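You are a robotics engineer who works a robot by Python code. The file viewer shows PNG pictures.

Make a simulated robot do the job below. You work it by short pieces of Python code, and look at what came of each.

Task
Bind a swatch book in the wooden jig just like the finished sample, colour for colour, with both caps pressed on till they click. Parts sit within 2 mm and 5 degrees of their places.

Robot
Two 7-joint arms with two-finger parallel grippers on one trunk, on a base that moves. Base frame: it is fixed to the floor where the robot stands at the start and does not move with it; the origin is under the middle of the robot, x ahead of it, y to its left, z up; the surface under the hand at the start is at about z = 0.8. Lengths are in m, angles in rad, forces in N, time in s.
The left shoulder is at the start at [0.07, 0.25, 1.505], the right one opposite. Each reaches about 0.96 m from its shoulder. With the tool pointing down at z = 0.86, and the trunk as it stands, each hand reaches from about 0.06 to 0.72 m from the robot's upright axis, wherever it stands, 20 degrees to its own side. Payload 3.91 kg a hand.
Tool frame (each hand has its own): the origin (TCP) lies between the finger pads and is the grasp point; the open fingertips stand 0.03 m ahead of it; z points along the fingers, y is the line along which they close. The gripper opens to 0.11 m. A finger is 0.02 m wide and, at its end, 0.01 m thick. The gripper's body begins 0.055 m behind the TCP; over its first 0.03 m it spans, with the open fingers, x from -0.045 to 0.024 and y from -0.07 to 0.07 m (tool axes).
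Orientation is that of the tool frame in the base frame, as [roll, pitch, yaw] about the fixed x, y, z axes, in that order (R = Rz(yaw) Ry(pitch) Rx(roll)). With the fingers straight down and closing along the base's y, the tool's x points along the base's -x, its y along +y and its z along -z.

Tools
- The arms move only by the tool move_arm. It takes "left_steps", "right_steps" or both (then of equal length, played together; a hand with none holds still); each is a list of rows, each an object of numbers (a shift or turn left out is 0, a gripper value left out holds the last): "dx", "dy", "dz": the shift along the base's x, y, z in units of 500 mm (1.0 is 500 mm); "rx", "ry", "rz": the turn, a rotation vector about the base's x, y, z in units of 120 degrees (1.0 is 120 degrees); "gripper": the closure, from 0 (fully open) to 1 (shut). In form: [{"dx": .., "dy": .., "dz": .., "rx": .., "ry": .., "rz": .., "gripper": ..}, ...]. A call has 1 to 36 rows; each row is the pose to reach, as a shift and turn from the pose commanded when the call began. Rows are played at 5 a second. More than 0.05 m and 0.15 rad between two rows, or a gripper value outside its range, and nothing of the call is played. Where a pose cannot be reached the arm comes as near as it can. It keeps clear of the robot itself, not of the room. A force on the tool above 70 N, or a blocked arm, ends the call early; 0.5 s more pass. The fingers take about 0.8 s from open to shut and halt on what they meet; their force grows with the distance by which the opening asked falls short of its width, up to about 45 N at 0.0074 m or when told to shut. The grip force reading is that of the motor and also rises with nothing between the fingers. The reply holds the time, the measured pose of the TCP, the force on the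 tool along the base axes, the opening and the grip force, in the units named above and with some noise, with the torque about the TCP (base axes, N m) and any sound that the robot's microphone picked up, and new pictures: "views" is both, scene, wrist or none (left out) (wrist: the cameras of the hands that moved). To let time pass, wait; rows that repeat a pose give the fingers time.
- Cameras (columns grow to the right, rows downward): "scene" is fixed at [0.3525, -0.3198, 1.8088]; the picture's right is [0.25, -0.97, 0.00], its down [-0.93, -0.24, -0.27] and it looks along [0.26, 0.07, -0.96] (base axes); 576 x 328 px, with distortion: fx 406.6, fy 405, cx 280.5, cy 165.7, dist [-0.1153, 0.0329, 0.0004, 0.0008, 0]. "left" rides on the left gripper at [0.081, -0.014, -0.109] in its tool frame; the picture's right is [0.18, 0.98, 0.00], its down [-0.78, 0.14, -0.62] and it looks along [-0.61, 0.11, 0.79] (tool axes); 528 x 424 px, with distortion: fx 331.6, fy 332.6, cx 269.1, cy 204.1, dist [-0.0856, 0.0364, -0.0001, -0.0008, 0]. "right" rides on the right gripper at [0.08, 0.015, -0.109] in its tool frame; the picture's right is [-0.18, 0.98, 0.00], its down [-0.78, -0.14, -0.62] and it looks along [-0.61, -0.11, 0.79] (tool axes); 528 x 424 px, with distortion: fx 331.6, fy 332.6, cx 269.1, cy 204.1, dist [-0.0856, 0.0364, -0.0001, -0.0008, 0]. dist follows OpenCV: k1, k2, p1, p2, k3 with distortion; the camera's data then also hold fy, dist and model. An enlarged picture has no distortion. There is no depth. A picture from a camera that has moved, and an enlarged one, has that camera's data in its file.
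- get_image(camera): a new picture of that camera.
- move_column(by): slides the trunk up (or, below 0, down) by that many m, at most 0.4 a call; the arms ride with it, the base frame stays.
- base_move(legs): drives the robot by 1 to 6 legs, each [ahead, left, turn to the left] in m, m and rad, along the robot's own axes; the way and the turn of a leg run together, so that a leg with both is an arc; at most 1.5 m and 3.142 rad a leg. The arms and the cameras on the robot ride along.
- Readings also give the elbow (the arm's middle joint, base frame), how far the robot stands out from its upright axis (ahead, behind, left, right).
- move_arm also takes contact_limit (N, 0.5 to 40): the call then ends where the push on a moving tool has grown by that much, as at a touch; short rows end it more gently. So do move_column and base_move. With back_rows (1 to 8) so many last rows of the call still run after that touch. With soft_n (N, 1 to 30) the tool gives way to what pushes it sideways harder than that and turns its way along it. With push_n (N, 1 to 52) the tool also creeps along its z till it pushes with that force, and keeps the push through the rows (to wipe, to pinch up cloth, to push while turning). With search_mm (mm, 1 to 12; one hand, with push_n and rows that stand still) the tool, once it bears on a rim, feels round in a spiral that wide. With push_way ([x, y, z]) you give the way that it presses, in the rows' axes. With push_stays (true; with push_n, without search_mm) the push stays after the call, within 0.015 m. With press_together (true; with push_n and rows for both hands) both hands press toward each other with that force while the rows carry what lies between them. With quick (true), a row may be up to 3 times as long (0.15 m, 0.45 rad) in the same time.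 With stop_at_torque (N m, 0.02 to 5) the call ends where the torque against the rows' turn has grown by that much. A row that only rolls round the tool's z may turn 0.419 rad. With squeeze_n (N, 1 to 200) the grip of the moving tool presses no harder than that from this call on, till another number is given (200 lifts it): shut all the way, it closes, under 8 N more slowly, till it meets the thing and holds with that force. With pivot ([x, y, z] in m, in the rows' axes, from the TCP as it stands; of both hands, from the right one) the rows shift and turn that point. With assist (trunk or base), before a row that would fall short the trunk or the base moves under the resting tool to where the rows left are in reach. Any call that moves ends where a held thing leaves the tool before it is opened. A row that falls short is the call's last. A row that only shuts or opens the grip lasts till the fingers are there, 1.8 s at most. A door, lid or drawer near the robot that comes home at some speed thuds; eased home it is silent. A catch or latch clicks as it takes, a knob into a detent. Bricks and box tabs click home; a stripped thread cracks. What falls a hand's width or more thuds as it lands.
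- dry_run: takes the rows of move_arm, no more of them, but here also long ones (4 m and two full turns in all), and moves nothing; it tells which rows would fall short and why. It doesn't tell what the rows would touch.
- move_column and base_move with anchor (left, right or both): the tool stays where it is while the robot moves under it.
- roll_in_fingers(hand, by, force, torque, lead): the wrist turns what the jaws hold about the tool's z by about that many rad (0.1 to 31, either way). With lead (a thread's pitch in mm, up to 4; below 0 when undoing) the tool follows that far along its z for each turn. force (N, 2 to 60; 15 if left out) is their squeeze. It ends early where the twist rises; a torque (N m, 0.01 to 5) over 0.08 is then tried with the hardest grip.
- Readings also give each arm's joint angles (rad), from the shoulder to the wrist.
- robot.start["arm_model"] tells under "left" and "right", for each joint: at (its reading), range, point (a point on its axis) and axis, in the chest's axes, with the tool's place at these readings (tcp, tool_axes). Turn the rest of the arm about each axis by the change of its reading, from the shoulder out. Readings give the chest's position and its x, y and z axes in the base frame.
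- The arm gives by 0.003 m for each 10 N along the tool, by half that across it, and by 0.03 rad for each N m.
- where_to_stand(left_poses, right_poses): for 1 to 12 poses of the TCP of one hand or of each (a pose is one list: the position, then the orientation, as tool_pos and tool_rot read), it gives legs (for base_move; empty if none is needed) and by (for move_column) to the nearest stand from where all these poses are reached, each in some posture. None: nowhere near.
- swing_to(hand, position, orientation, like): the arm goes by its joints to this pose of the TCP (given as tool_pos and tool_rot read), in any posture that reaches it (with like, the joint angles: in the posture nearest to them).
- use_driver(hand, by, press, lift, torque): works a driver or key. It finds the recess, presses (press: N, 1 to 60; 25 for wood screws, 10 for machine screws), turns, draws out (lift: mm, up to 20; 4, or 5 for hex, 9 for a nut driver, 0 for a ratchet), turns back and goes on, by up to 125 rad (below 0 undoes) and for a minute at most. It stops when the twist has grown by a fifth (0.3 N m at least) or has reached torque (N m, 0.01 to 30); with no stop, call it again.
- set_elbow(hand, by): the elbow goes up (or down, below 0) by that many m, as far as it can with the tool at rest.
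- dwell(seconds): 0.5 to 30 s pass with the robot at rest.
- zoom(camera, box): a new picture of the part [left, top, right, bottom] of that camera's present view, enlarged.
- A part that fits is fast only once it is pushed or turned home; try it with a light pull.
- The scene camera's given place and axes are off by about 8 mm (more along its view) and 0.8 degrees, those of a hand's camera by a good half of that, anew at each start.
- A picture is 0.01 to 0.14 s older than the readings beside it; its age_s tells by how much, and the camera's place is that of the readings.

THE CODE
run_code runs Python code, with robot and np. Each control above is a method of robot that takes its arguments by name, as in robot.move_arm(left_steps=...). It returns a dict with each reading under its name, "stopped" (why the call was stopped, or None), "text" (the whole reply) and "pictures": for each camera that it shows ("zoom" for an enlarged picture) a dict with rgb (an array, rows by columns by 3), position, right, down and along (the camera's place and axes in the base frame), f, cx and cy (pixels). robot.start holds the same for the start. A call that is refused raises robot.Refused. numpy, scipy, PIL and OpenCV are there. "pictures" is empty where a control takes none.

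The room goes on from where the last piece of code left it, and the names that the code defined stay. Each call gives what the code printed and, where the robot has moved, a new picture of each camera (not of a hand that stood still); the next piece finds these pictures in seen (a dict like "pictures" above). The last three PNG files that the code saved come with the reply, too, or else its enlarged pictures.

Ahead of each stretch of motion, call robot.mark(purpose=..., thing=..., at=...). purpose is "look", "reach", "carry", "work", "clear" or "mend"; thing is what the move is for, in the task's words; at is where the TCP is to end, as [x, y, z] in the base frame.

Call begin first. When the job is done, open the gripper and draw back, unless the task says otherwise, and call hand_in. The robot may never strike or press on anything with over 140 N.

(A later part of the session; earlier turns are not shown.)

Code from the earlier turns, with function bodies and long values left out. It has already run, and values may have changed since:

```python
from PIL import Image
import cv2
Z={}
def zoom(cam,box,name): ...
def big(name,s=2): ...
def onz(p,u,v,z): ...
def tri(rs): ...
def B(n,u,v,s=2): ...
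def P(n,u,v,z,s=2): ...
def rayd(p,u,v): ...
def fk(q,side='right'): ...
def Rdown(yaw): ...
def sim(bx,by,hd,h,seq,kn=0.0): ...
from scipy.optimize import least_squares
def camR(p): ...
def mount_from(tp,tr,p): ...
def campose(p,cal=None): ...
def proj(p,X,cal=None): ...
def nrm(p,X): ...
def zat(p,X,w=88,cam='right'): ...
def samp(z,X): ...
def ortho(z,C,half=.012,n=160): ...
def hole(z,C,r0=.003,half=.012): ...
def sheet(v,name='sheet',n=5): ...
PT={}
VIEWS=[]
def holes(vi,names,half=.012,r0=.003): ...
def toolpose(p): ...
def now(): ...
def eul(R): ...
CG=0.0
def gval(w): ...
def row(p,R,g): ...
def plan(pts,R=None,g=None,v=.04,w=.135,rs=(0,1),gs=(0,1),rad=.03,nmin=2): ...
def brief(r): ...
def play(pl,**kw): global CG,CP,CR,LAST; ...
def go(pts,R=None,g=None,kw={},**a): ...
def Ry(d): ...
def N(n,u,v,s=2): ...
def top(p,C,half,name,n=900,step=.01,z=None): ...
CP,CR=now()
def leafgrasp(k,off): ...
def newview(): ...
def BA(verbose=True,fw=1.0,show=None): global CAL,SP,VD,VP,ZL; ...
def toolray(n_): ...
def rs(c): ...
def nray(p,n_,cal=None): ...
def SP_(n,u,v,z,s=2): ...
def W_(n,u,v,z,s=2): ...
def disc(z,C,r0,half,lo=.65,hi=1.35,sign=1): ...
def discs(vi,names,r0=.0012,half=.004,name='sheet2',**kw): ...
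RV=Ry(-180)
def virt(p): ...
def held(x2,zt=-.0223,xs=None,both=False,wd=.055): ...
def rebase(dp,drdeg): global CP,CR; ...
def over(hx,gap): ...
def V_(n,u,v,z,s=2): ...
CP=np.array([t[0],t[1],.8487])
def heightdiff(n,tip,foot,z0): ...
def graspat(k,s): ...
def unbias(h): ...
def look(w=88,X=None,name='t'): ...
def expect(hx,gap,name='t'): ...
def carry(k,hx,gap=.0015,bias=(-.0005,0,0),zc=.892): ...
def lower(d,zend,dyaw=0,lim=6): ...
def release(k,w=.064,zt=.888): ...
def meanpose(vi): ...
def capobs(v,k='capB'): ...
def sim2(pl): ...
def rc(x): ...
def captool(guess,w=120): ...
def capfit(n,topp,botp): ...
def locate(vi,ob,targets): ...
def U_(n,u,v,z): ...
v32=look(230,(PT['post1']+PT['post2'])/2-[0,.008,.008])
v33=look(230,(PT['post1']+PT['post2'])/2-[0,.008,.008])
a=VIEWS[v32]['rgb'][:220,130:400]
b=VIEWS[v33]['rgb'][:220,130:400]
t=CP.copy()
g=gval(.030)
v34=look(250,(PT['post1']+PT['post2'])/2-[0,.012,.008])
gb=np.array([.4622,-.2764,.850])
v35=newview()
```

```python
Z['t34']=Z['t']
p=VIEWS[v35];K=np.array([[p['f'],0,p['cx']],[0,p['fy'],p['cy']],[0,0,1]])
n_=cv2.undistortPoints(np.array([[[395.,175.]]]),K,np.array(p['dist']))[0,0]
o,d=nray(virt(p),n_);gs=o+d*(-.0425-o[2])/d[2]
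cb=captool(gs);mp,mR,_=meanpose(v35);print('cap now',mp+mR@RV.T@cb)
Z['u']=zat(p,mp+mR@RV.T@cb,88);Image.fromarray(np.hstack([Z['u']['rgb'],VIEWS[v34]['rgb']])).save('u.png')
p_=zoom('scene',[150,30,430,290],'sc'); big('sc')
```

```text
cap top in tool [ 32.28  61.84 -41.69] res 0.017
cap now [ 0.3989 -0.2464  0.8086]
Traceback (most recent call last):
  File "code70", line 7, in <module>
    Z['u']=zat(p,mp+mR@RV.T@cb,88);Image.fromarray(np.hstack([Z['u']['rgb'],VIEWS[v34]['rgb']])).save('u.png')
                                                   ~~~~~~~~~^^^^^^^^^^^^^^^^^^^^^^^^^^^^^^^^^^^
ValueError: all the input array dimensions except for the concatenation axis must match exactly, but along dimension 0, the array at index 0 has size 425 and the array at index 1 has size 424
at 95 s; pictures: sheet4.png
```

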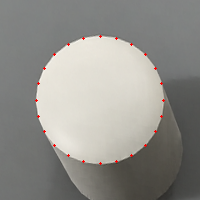

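```python
Image.fromarray(np.hstack([Z['u']['rgb'][:424],VIEWS[v34]['rgb']])).save('u.png')
p_=zoom('scene',[150,30,430,290],'sc'); big('sc')
g2=CP+CR@RV.T@np.r_[cb[:2]+[.0004,.0003],0];g2[2]=.8313;print(g2)
pl=plan([g2+[0,0,.02],g2+[0,0,.016]],v=.03,rad=.01);sim2(pl)
# first cap's height over the post tip, from the picture after letting go
p34,R34=locate(v34,[('post2',N('t34',504,177)),('cc0',N('t34',215,48))],['post1'])
o,d=toolray(N('t34',582,591));o=p34+R34@o;d=R34@d
f=least_squares(lambda z:((o+d*(z[0]-o[2])/d[2])-PT['post1'])[:2]*1e3,[.845]);print('cap A top',f.x,f.fun)
```

```text
[ 0.3986 -0.2466  0.8313]
[ 0.453 -0.272  0.85 ] err 0.0000 elbow [ 0.4  -0.46  1.36] [-0.16  1.84 -0.93  2.25  0.93 -0.58 -0.25] smin 0.120
[ 0.429 -0.261  0.851] err 0.0000 elbow [ 0.4  -0.46  1.35] [-0.14  1.83 -0.97  2.31  0.81 -0.62 -0.14] smin 0.121
[ 0.406 -0.25   0.851] err 0.0000 elbow [ 0.39 -0.46  1.34] [-0.13  1.81 -1.02  2.37  0.7  -0.66 -0.04] smin 0.123
[ 0.399 -0.247  0.847] err 0.0000 elbow [ 0.39 -0.47  1.34] [-0.13  1.79 -1.03  2.37  0.66 -0.67 -0.02] smin 0.124
pose [ 0.5521 -0.2069  0.8887] [179.9   -0.01 -87.23] minus cmd [89.93 69.49 38.67] [ 0.2 -2.2 -0.2  2.  -0.1 -1.  -1.2  0.4 -0.3  1.7]
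post1 [  0.2   -0.37 -46.56]
cap A top [0.8456] [ 0.0647 -0.0094]
at 95 s; pictures: u.png, sc.png
```

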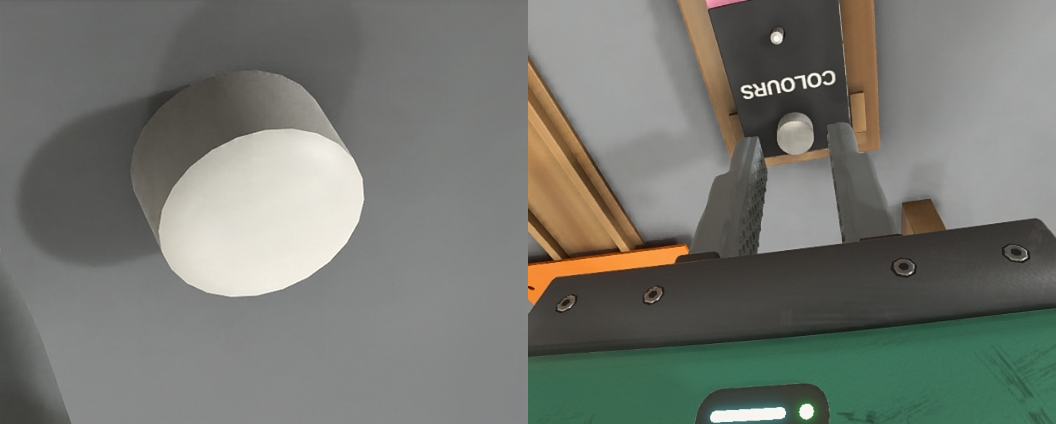

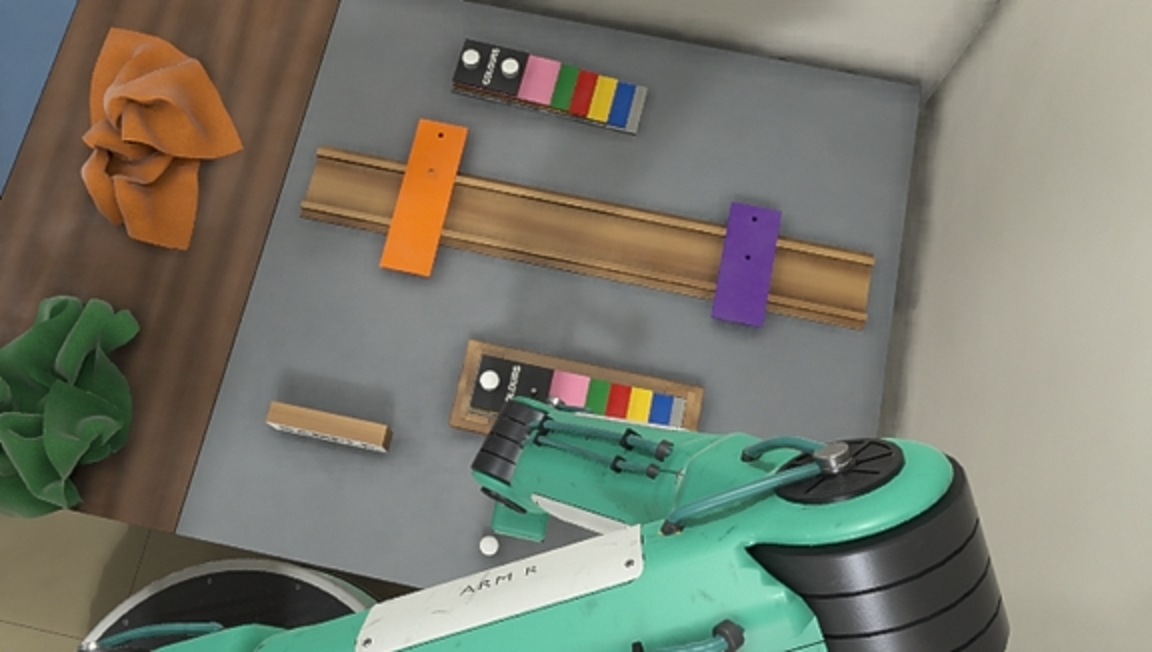

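```python
robot.mark(purpose='reach',thing='second cap',at=[float(x) for x in g2])
r=play(pl)
v36=newview();cb=captool([0,0,-.0395])
```

```text
{'stopped': None, 'time': 96.6, 'right_tool_pos': [0.3998, -0.2455, 0.8481], 'right_tool_rot': [3.14, -0.001, -1.526], 'right_contact_force': [0.0, 0.1, -0.9], 'right_ft_torque': [-0.04, 0.01, -0.02], 'right_width': 0.0294, 'right_finger_force': 0.1, 'right_joint angles': [-0.126, 1.805, -1.045, 2.388, 0.644, -0.674, 0.003], 'right_elbow': [0.3978, -0.4639, 1.3376], "right joints allow a turn about the tool's z of": [3.142, -4.363], 'robot x, y, heading': [0.0345, 0.0725, 0.456], 'chest position': [0.0359, 0.0739, 1.2654]}
cam-derived [ 0.401  -0.2459  0.8485] [179.92  -0.05 -87.46] minus cmd [2.36 0.67 1.19]
cap top in tool [ -0.55   1.96 -40.41] res 0.019
at 97 s; pictures: scene, right, sheet4.png
```

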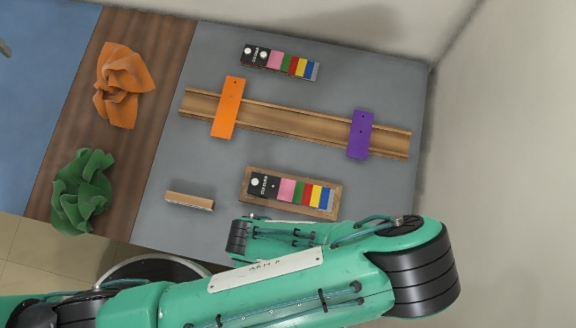

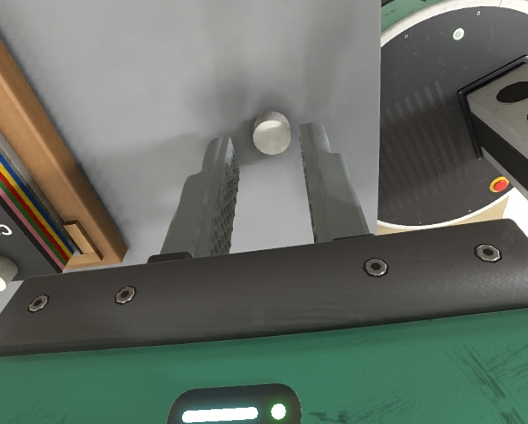

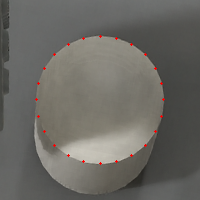

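```python
g2=CP+CR@RV.T@np.r_[cb[0],cb[1]*.75,0];g2[2]=CP[2]+cb[2]+.0236;print(g2)
r=play(plan([g2],v=.009)+[(g2,CR,CG),(g2,CR,1.0)],squeeze_n=38)
p=zoom('right',[200,95,340,205],'grip'); big('grip')
```

```text
[ 0.3972 -0.2472  0.8305]
{'stopped': None, 'time': 98.6, 'right_tool_pos': [0.3985, -0.2463, 0.8313], 'right_tool_rot': [3.141, 0.003, -1.527], 'right_contact_force': [0.2, -0.6, -0.2], 'right_mean force': [0.09, 0.0, 0.12], 'right_ft_torque': [0.01, 0.01, -0.03], 'right_width': 0.0168, 'right_finger_force': 37.5, 'right_joint angles': [-0.136, 1.756, -1.052, 2.354, 0.613, -0.682, 0.009], 'right_elbow': [0.3916, -0.4655, 1.3184], "right joints allow a turn about the tool's z of": [3.142, -4.189], 'robot x, y, heading': [0.0345, 0.0725, 0.456], 'chest position': [0.0359, 0.0739, 1.2654]}
cam-derived [ 0.3996 -0.2464  0.8298] [-180.      0.11  -87.42] minus cmd [ 2.39  0.8  -0.65]
at 99 s; pictures: scene, right, grip.png
```

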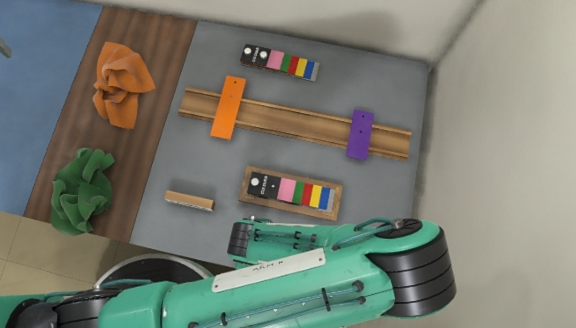

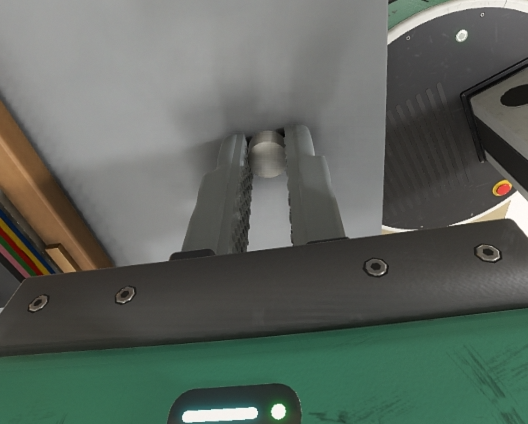

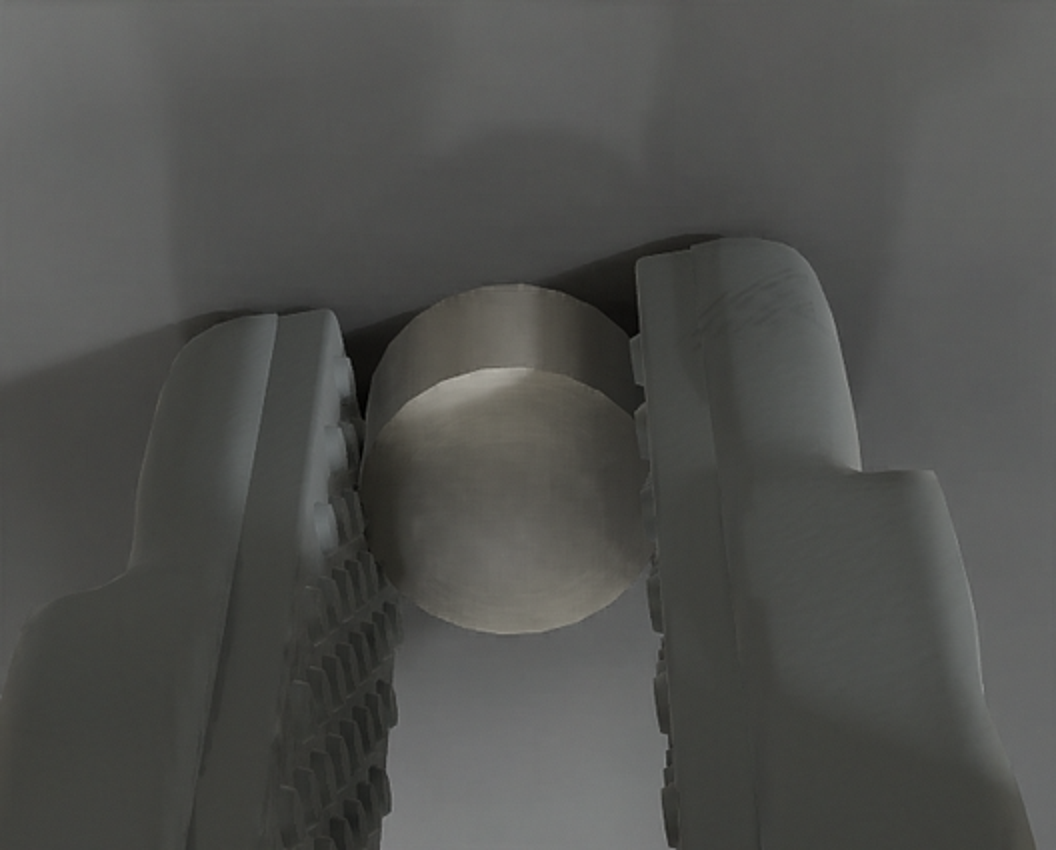

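```python
CX=np.array([0.0006,0.0,-.0336])
t=PT['post2']-CR@RV.T@CX+[-.0002,-.0006,.0022]
robot.mark(purpose='carry',thing='second cap',at=[float(t[0]),float(t[1]),.869])
a=CP+[0,0,.025];a2=np.array([.47,-.249,.889]);b=t.copy();b[2]=.889
r=play(plan([a,a2,b,t+[0,0,.002]],v=.032,rad=.02)+[(t,CR,CG)])
v37=look(260,(PT['post1']+PT['post2'])/2-[0,.012,.008])
PT['topA']=np.r_[PT['post1'][:2],.8456]
z=Z['t'];print({k:((proj(z,PT[k])+.5)*2-.5).round(0) for k in ['topA','post2','cc0','cc1','cc2','cc3']})
```

```text
{'stopped': None, 'time': 100.8, 'right_tool_pos': [0.554, -0.2522, 0.8775], 'right_tool_rot': [3.139, 0.003, -1.527], 'right_contact_force': [0.7, 0.8, -0.4], 'right_ft_torque': [0.0, 0.0, 0.0], 'right_width': 0.0168, 'right_finger_force': 37.9, 'right_joint angles': [-0.204, 1.806, -0.607, 2.098, 1.332, -0.752, -0.581], 'right_elbow': [0.4024, -0.4599, 1.3446], "right joints allow a turn about the tool's z of": [3.491, -5.585], 'robot x, y, heading': [0.0345, 0.0725, 0.456], 'chest position': [0.0362, 0.074, 1.2654]}
cam-derived [ 0.5538 -0.2528  0.8774] [179.87   0.12 -87.45] minus cmd [-0.46  0.04 -0.52]
{'topA': array([567., 691.]), 'post2': array([508., 391.]), 'cc0': array([261., 283.]), 'cc1': array([726., 205.]), 'cc2': array([764., 690.]), 'cc3': array([404., 736.])}
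at 101 s; pictures: scene, right, t.png
```

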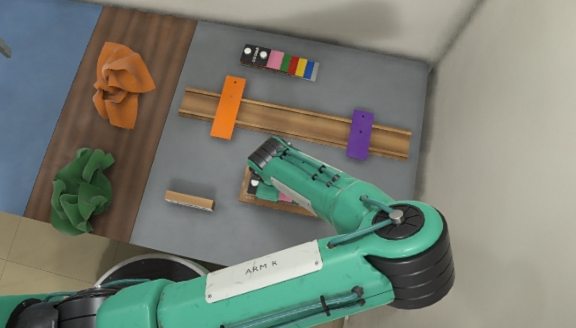

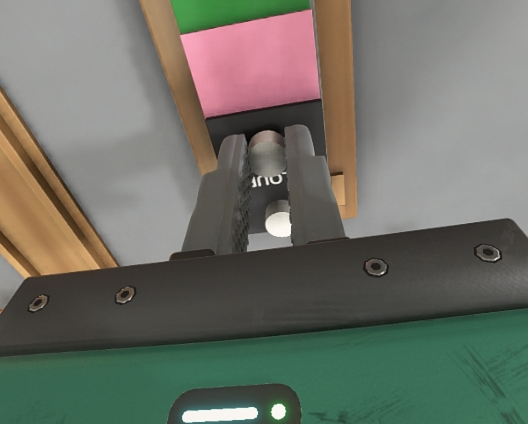

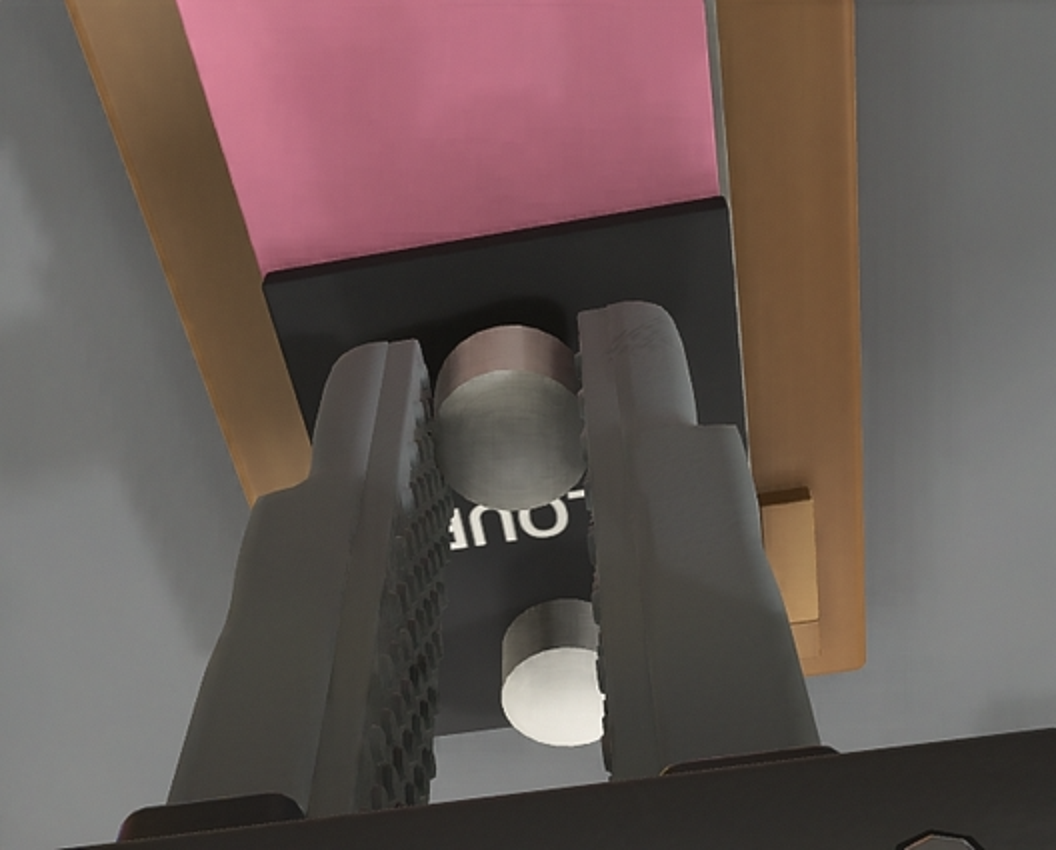

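```python
p,R=locate(v37,[('cc0',N('t',263,286)),('cc1',N('t',727,209)),('topA',N('t',568,697.5))],['post2'])
ct=V_('t',510,441,-.023);print('cap top',ct*1e3)
e=(RV@R.T@(PT['post2']-p)-ct)[:2];print('err',e*1e3);assert np.linalg.norm(e)<.002
t=CP+CR@RV.T@np.r_[e[0]*.6,e[1],0]
r=play([(t-[0,0,dz],CR,CG) for dz in (.001,.003,.005,.007,.009,.011,.013)],contact_limit=7)
if r['stopped']: CP[:2]=t[:2]
v38=look(260,(PT['post1']+PT['post2'])/2-[0,.012,.008])
z=Z['t'];print({k:((proj(z,PT[k])+.5)*2-.5).round(0) for k in ['topA','post2','cc0','cc1']})
```

```text
pose [ 0.5539 -0.2529  0.8767] [179.9   -0.02 -87.4 ] minus cmd [-0.32 -0.1  -1.2 ] [-1.6  1.5  1.5  0.4  0.  -2.4 -0.1 -0.5 -1.2 -1.4 -0.4  0.6]
post2 [  1.29  -0.61 -34.6 ]
cap top [  0.6771  -0.3176 -23.    ]
err [ 0.6082 -0.2904]
{'stopped': "stopped in row 7 (right hand): the force on the tool changed by as much as was asked; the commanded pose now lies on the row's line, as far along as the tool got", 'time': 102.7, 'right_tool_pos': [0.5552, -0.253, 0.8702], 'right_tool_rot': [3.141, 0.003, -1.527], 'right_contact_force': [-0.5, 1.1, 1.9], 'right_ft_torque': [-0.01, 0.05, -0.04], 'right_width': 0.0168, 'right_finger_force': 37.3, 'right_joint angles': [-0.211, 1.784, -0.602, 2.086, 1.318, -0.761, -0.583], 'right_elbow': [0.4065, -0.4616, 1.3354], "right joints allow a turn about the tool's z of": [3.491, -5.585], 'robot x, y, heading': [0.0345, 0.0725, 0.456], 'chest position': [0.036, 0.0741, 1.2653], 'stopped in row 7 (right hand)': "the force on the tool changed by as much as was asked; the commanded pose now lies on the row's line, as far along as the tool got"}
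cam-derived [ 0.5569 -0.2533  0.8706] [179.96   0.13 -87.48] minus cmd [ 2.37 -0.81  5.63]
{'topA': array([565., 696.]), 'post2': array([508., 391.]), 'cc0': array([252., 279.]), 'cc1': array([735., 199.])}
at 103 s; pictures: scene, right, t.png
```

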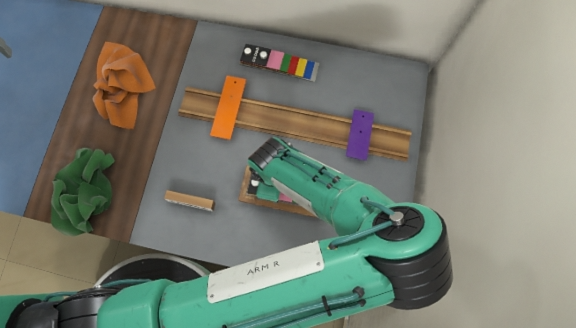

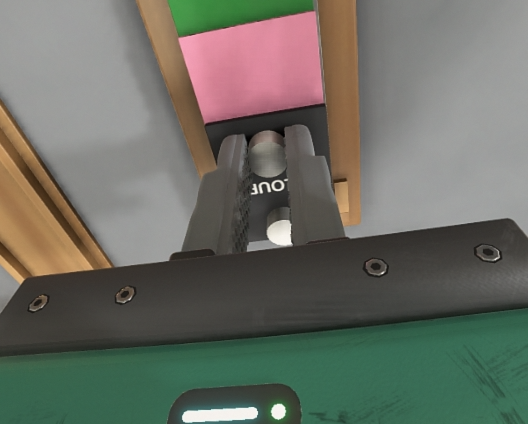

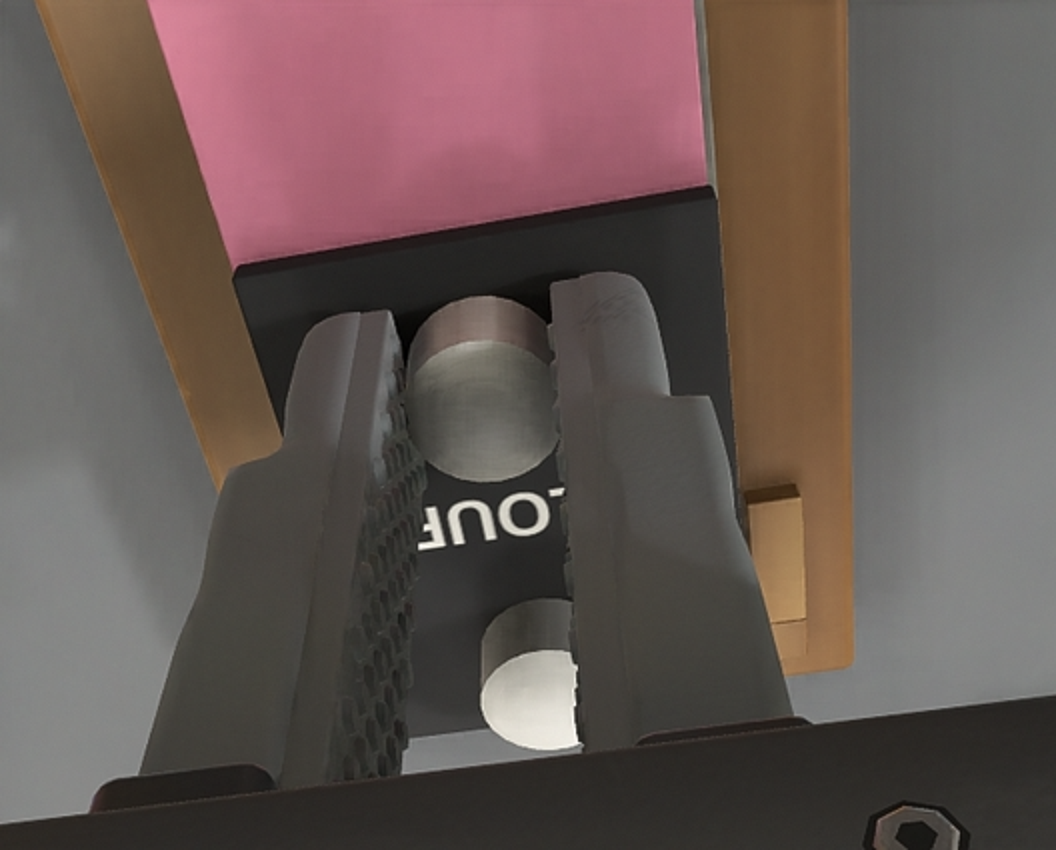

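```python
p,R=locate(v38,[('cc0',N('t',232,279)),('cc1',N('t',716,198)),('topA',N('t',550,701))],['post2'])
print('cap top',V_('t',482,412,-.023)*1e3)
CP[2]=p[2]
robot.mark(purpose='work',thing='second cap',at=[float(CP[0]),float(CP[1]),.8688])
r=play([(CP.copy(),CR,CG)]*5,push_n=18);print('heard',r.get('heard'))
v39=look(260,(PT['post1']+PT['post2'])/2-[0,.012,.008])
```

```text
pose [ 0.5548 -0.2525  0.8695] [179.95   0.   -87.53] minus cmd [ 0.29 -0.02 -1.02] [-1.1  1.1  1.6  0.8 -0.5 -2.3 -1.2  0.7 -1.3 -1.3  0.  -0.4]
post2 [  0.86   0.33 -27.4 ]
cap top [  0.7105  -0.413  -23.    ]
{'stopped': None, 'time': 103.8, 'right_tool_pos': [0.5546, -0.2523, 0.8685], 'right_tool_rot': [3.141, -0.005, -1.527], 'right_contact_force': [-1.7, -2.4, 17.8], 'right_mean force': [-0.98, -2.25, 13.65], 'right_ft_torque': [-0.12, 0.08, 0.0], 'right_width': 0.0168, 'right_finger_force': 37.1, 'right_joint angles': [-0.215, 1.773, -0.593, 2.08, 1.311, -0.771, -0.581], 'right_elbow': [0.403, -0.4591, 1.3284], "right joints allow a turn about the tool's z of": [3.491, -5.585], 'robot x, y, heading': [0.0345, 0.0725, 0.456], 'chest position': [0.0346, 0.0766, 1.2651], 'heard': 'snap'}
cam-derived [ 0.5548 -0.2525  0.8696] [179.95  -0.13 -87.33] minus cmd [ 0.26 -0.08  0.05]
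heard snap
at 104 s; pictures: scene, t.png
```

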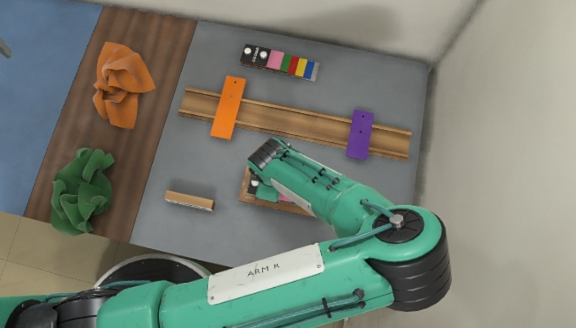

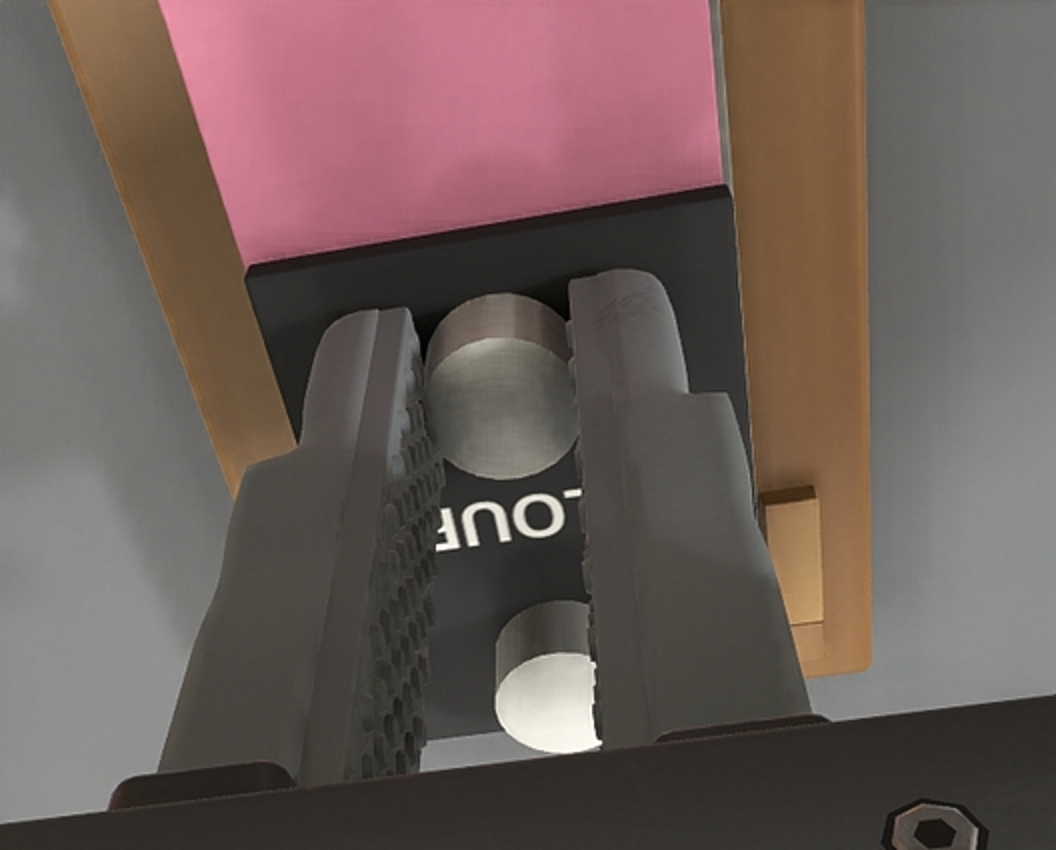

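```python
CP[2]=.8689-.0074
t=CP.copy()
r=play([(t+[0,0,dz],CR,CG) for dz in (.0035,.007,.009,.009,.009)])
v40=newview()
a=VIEWS[v39]['rgb'][:250,130:400];b=VIEWS[v40]['rgb'][:250,130:400]
Image.fromarray(np.dstack([a.mean(-1),b.mean(-1),b.mean(-1)]).astype(np.uint8)).resize((1080,1000),Image.BICUBIC).save('diff.png')
```

```text
{'stopped': None, 'time': 104.9, 'right_tool_pos': [0.5551, -0.2511, 0.8695], 'right_tool_rot': [3.141, 0.001, -1.527], 'right_contact_force': [0.3, 0.2, -1.2], 'right_mean force': [-0.65, 0.25, -1.56], 'right_ft_torque': [0.01, 0.02, 0.02], 'right_width': 0.0168, 'right_finger_force': 37.6, 'right_joint angles': [-0.209, 1.785, -0.602, 2.089, 1.316, -0.759, -0.579], 'right_elbow': [0.4057, -0.4589, 1.3343], "right joints allow a turn about the tool's z of": [3.491, -5.585], 'robot x, y, heading': [0.0346, 0.0726, 0.456], 'chest position': [0.0367, 0.0752, 1.2646]}
cam-derived [ 0.5539 -0.2525  0.8705] [179.87   0.19 -87.39] minus cmd [-0.63 -0.08  0.02]
at 105 s; pictures: scene, diff.png
```

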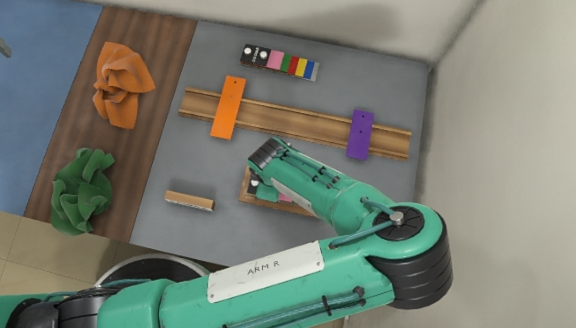

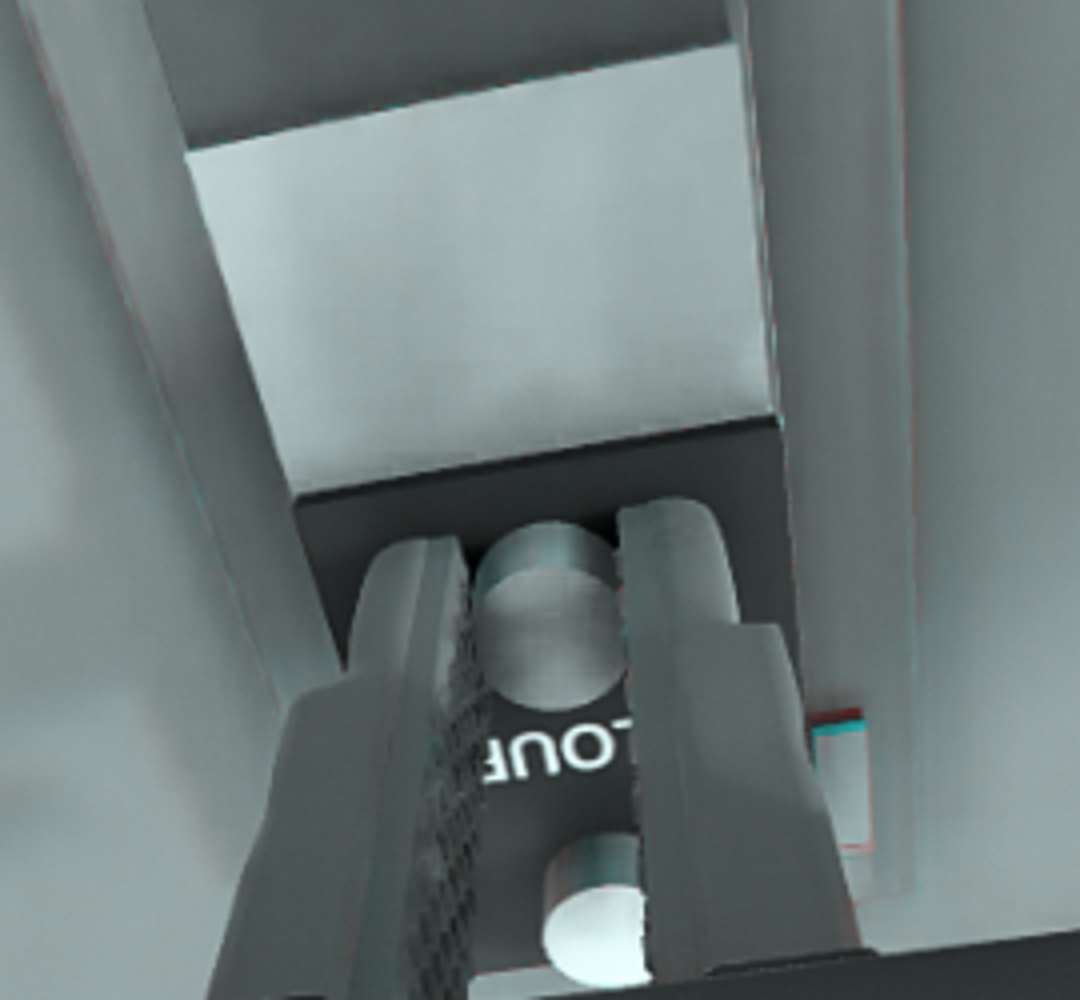

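```python
t=CP.copy();t[2]=.8688
end=np.array([.47,-.33,.99])
robot.mark(purpose='clear',thing='swatch book',at=[float(x) for x in end])
g=gval(.034)
c0=CP.copy();CP=t.copy();CG=g
pl=plan([t+[0,0,.05],end],g=gval(.08),v=.035,gs=(.2,1));CP=c0
r=play([(t,CR,1.0),(t,CR,g)]+pl)
v41=look(330,np.array([.556,-.28,.825]))
p_=zoom('scene',[225,150,355,230],'fin'); big('fin')
Z['u']=zat(VIEWS[v41],[.55,-.23,.83],130);Image.fromarray(Z['u']['rgb']).save('u.png');big('u')
```

```text
{'stopped': None, 'time': 107.4, 'right_tool_pos': [0.4713, -0.3299, 0.9917], 'right_tool_rot': [-3.136, 0.0, -1.527], 'right_contact_force': [0.0, -0.1, -0.6], 'right_ft_torque': [0.01, -0.01, 0.04], 'right_width': 0.0796, 'right_finger_force': 0.1, 'right_joint angles': [0.11, 2.299, -1.117, 2.32, 1.707, -0.435, -0.984], 'right_elbow': [0.3247, -0.4064, 1.5163], "right joints allow a turn about the tool's z of": [4.887, -1.92], 'robot x, y, heading': [0.0345, 0.0725, 0.456], 'chest position': [0.0362, 0.075, 1.2647]}
cam-derived [ 0.4716 -0.3291  0.9914] [-179.72    0.09  -87.47] minus cmd [1.6  0.88 1.38]
at 107 s; pictures: scene, right, t.png, fin.png, u.png
```

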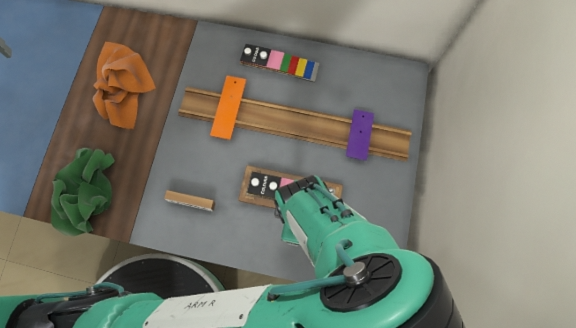

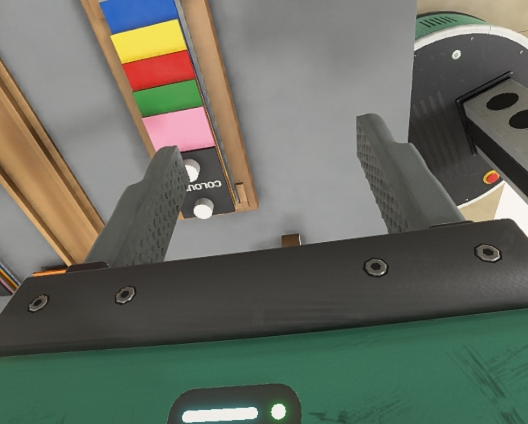

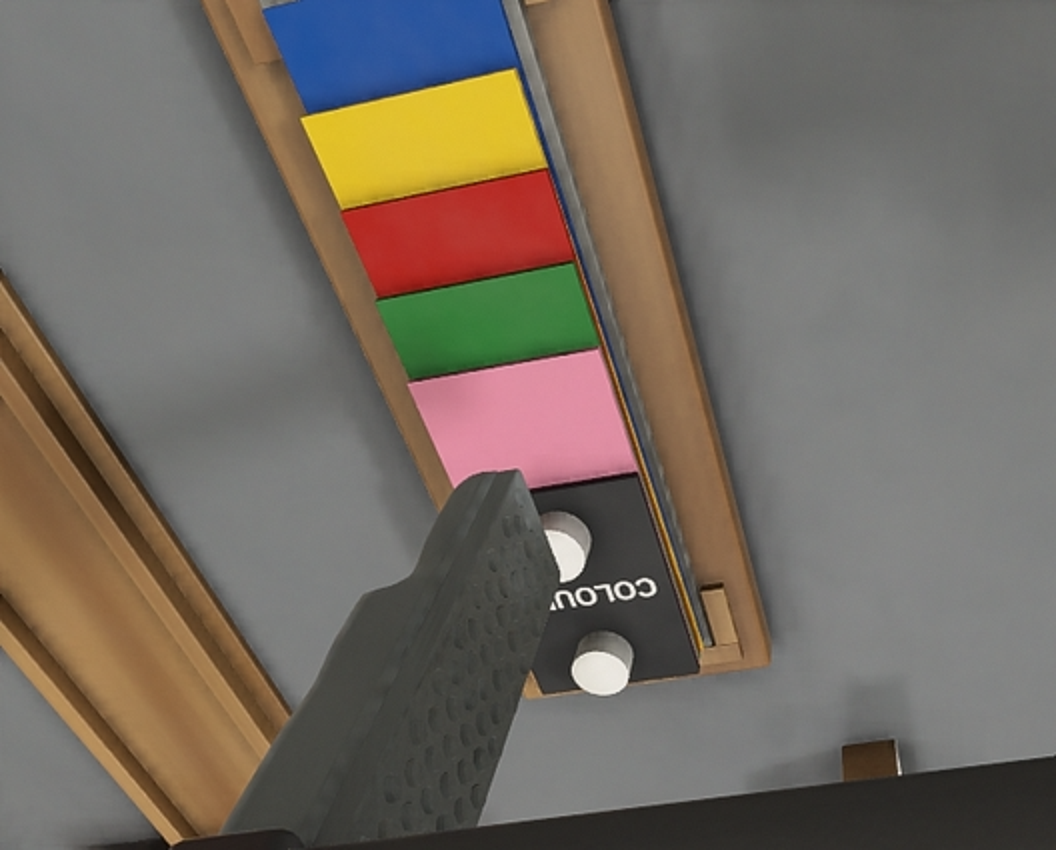

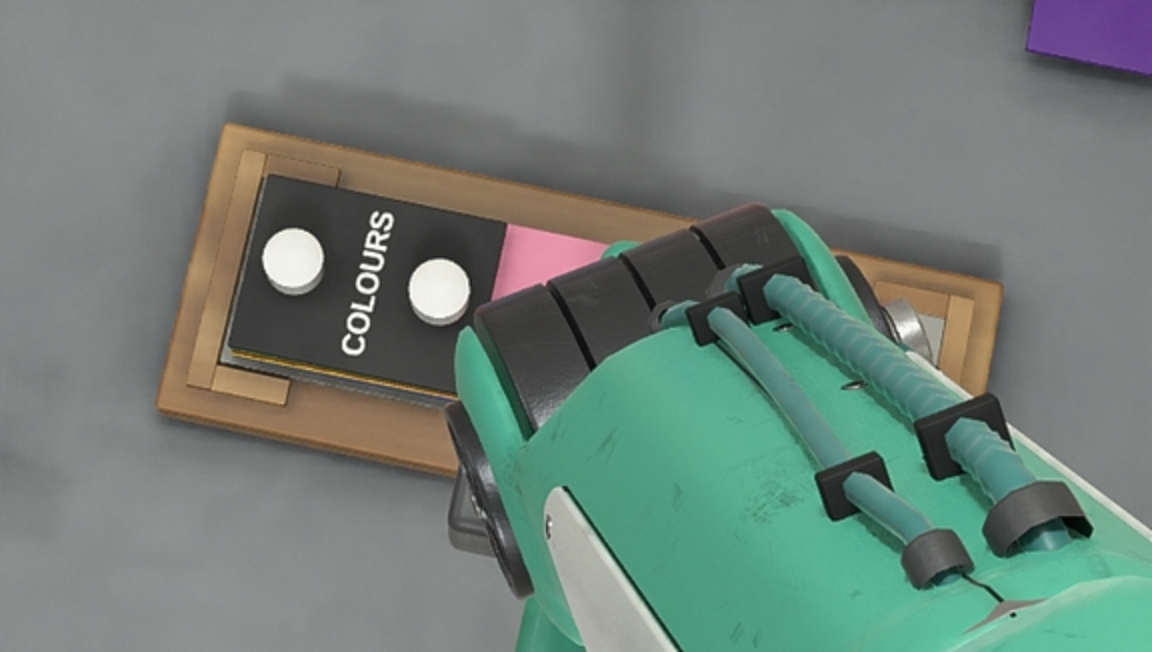

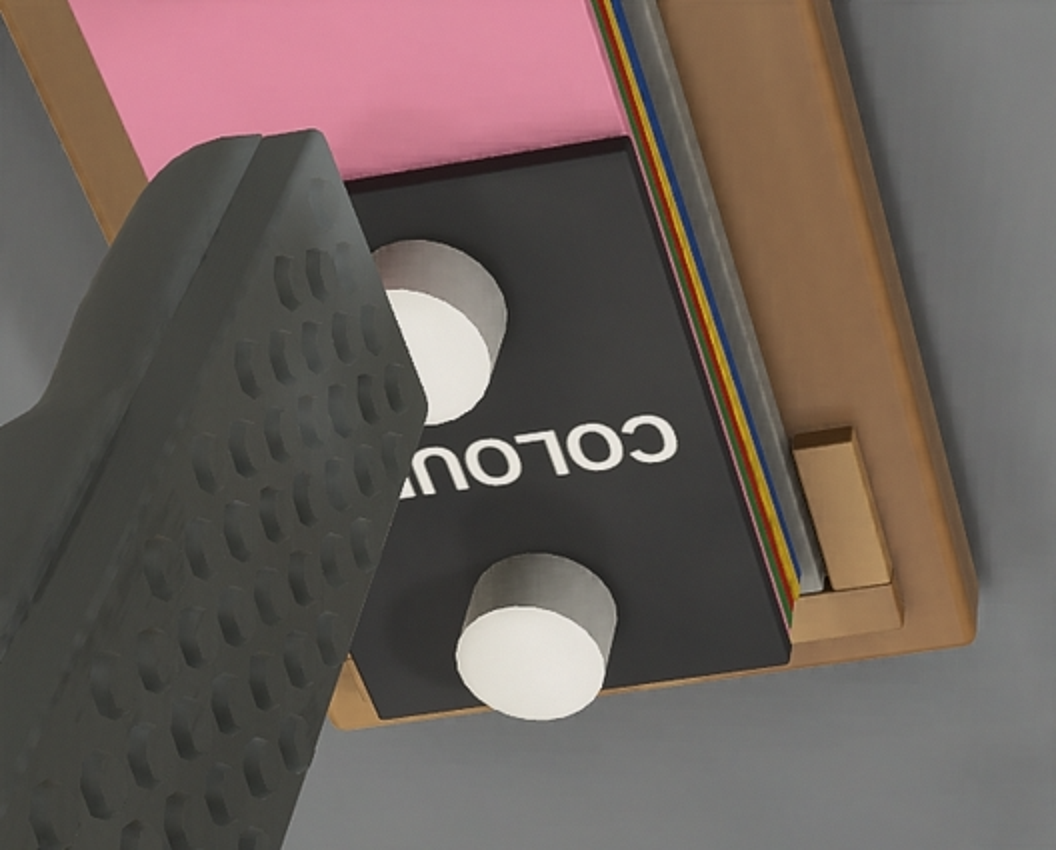

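```python
Z['w']=zat(VIEWS[v41],[.557,-.335,.822],190);Image.fromarray(Z['w']['rgb']).save('w.png');big('w')
cA,cB=SP_('fin',293,258,.8456),SP_('fin',439,288,.8456);print('caps (scene)',cA,cB,'posts at start',SP_('posts',414,314,.8422),SP_('posts',705,376,.8422))
print('jig corner now/start',SP_('fin',225,124,.812),SP_('jig',150,56,.812,1))
o=W_('u',531,662,.8456);ax=PT['post2']-PT['post1'];ax[2]=0;ax/=np.linalg.norm(ax);ay=np.array([-ax[1],ax[0],0])
for k,z,cs_ in [('blue',.8188,[(263,8)]),('yellow',.8218,[(301,118),(516,69)]),('red',.8248,[(342,212),(548,170)]),('green',.8278,[(376,301),(573,264)]),('pink',.8308,[(408,384),(597,351)]),('cover',.8338,[(636,477),(698,673),(542,693)]),('jig edge',.812,[(604,0),(765,664)])]:
    q=np.array([W_('t',*c,z)-o for c in cs_]);print(k,'along',(q@ax*1e3).round(1),'across',(q@ay*1e3).round(1))
```

```text
caps (scene) [ 0.5534 -0.2071  0.8456] [ 0.5557 -0.252   0.8456] posts at start [ 0.5527 -0.2069  0.8422] [ 0.5546 -0.2517  0.8422]
jig corner now/start [ 0.5968 -0.1707  0.812 ] [ 0.5959 -0.1709  0.812 ]
blue along [185.3] across [28.3]
yellow along [162.7 163.5] across [ 29.2 -26. ]
red along [141.3 141.5] across [ 27.8 -27. ]
green along [119.4 119.4] across [ 27.7 -26.7]
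pink along [97.1 97.1] across [ 27.5 -26.7]
cover along [ 60.  -14.6 -14.2] across [-27.3 -27.2  27.2]
jig edge along [172.4 -31.9] across [-48.8 -45.7]
at 107 s; pictures: w.png
```

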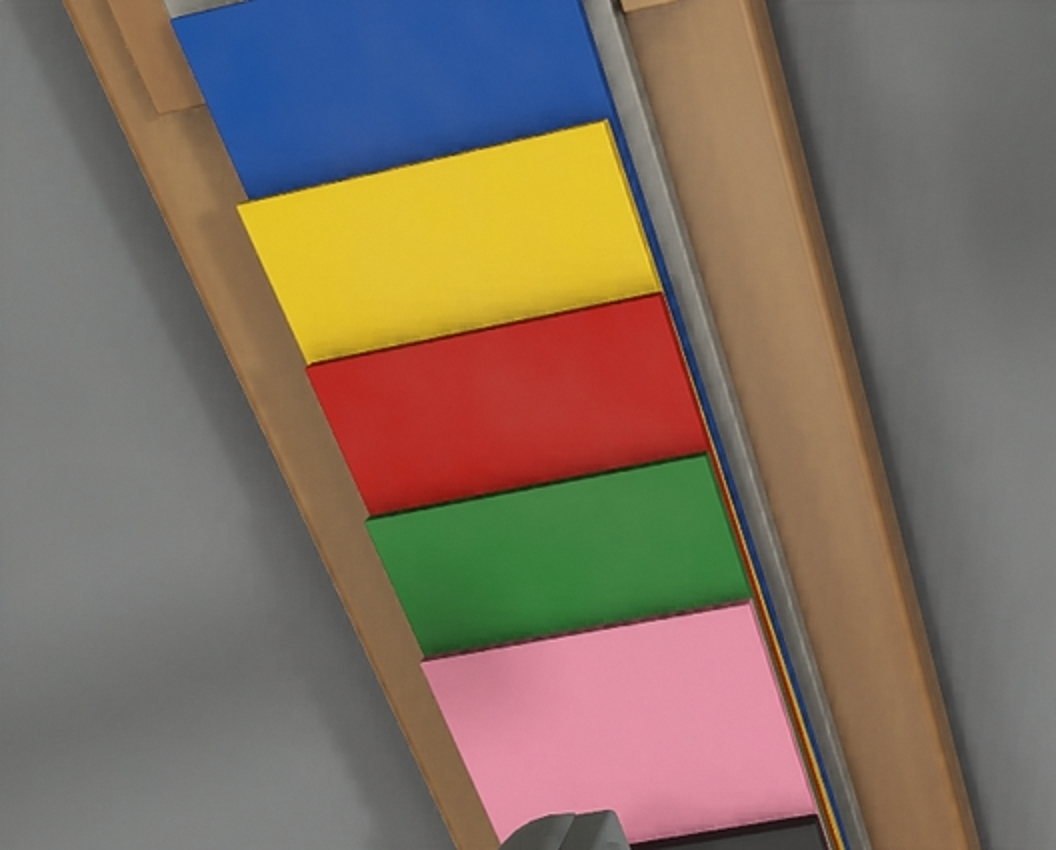

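Request:
hand_in()

```text
Handed in.
```

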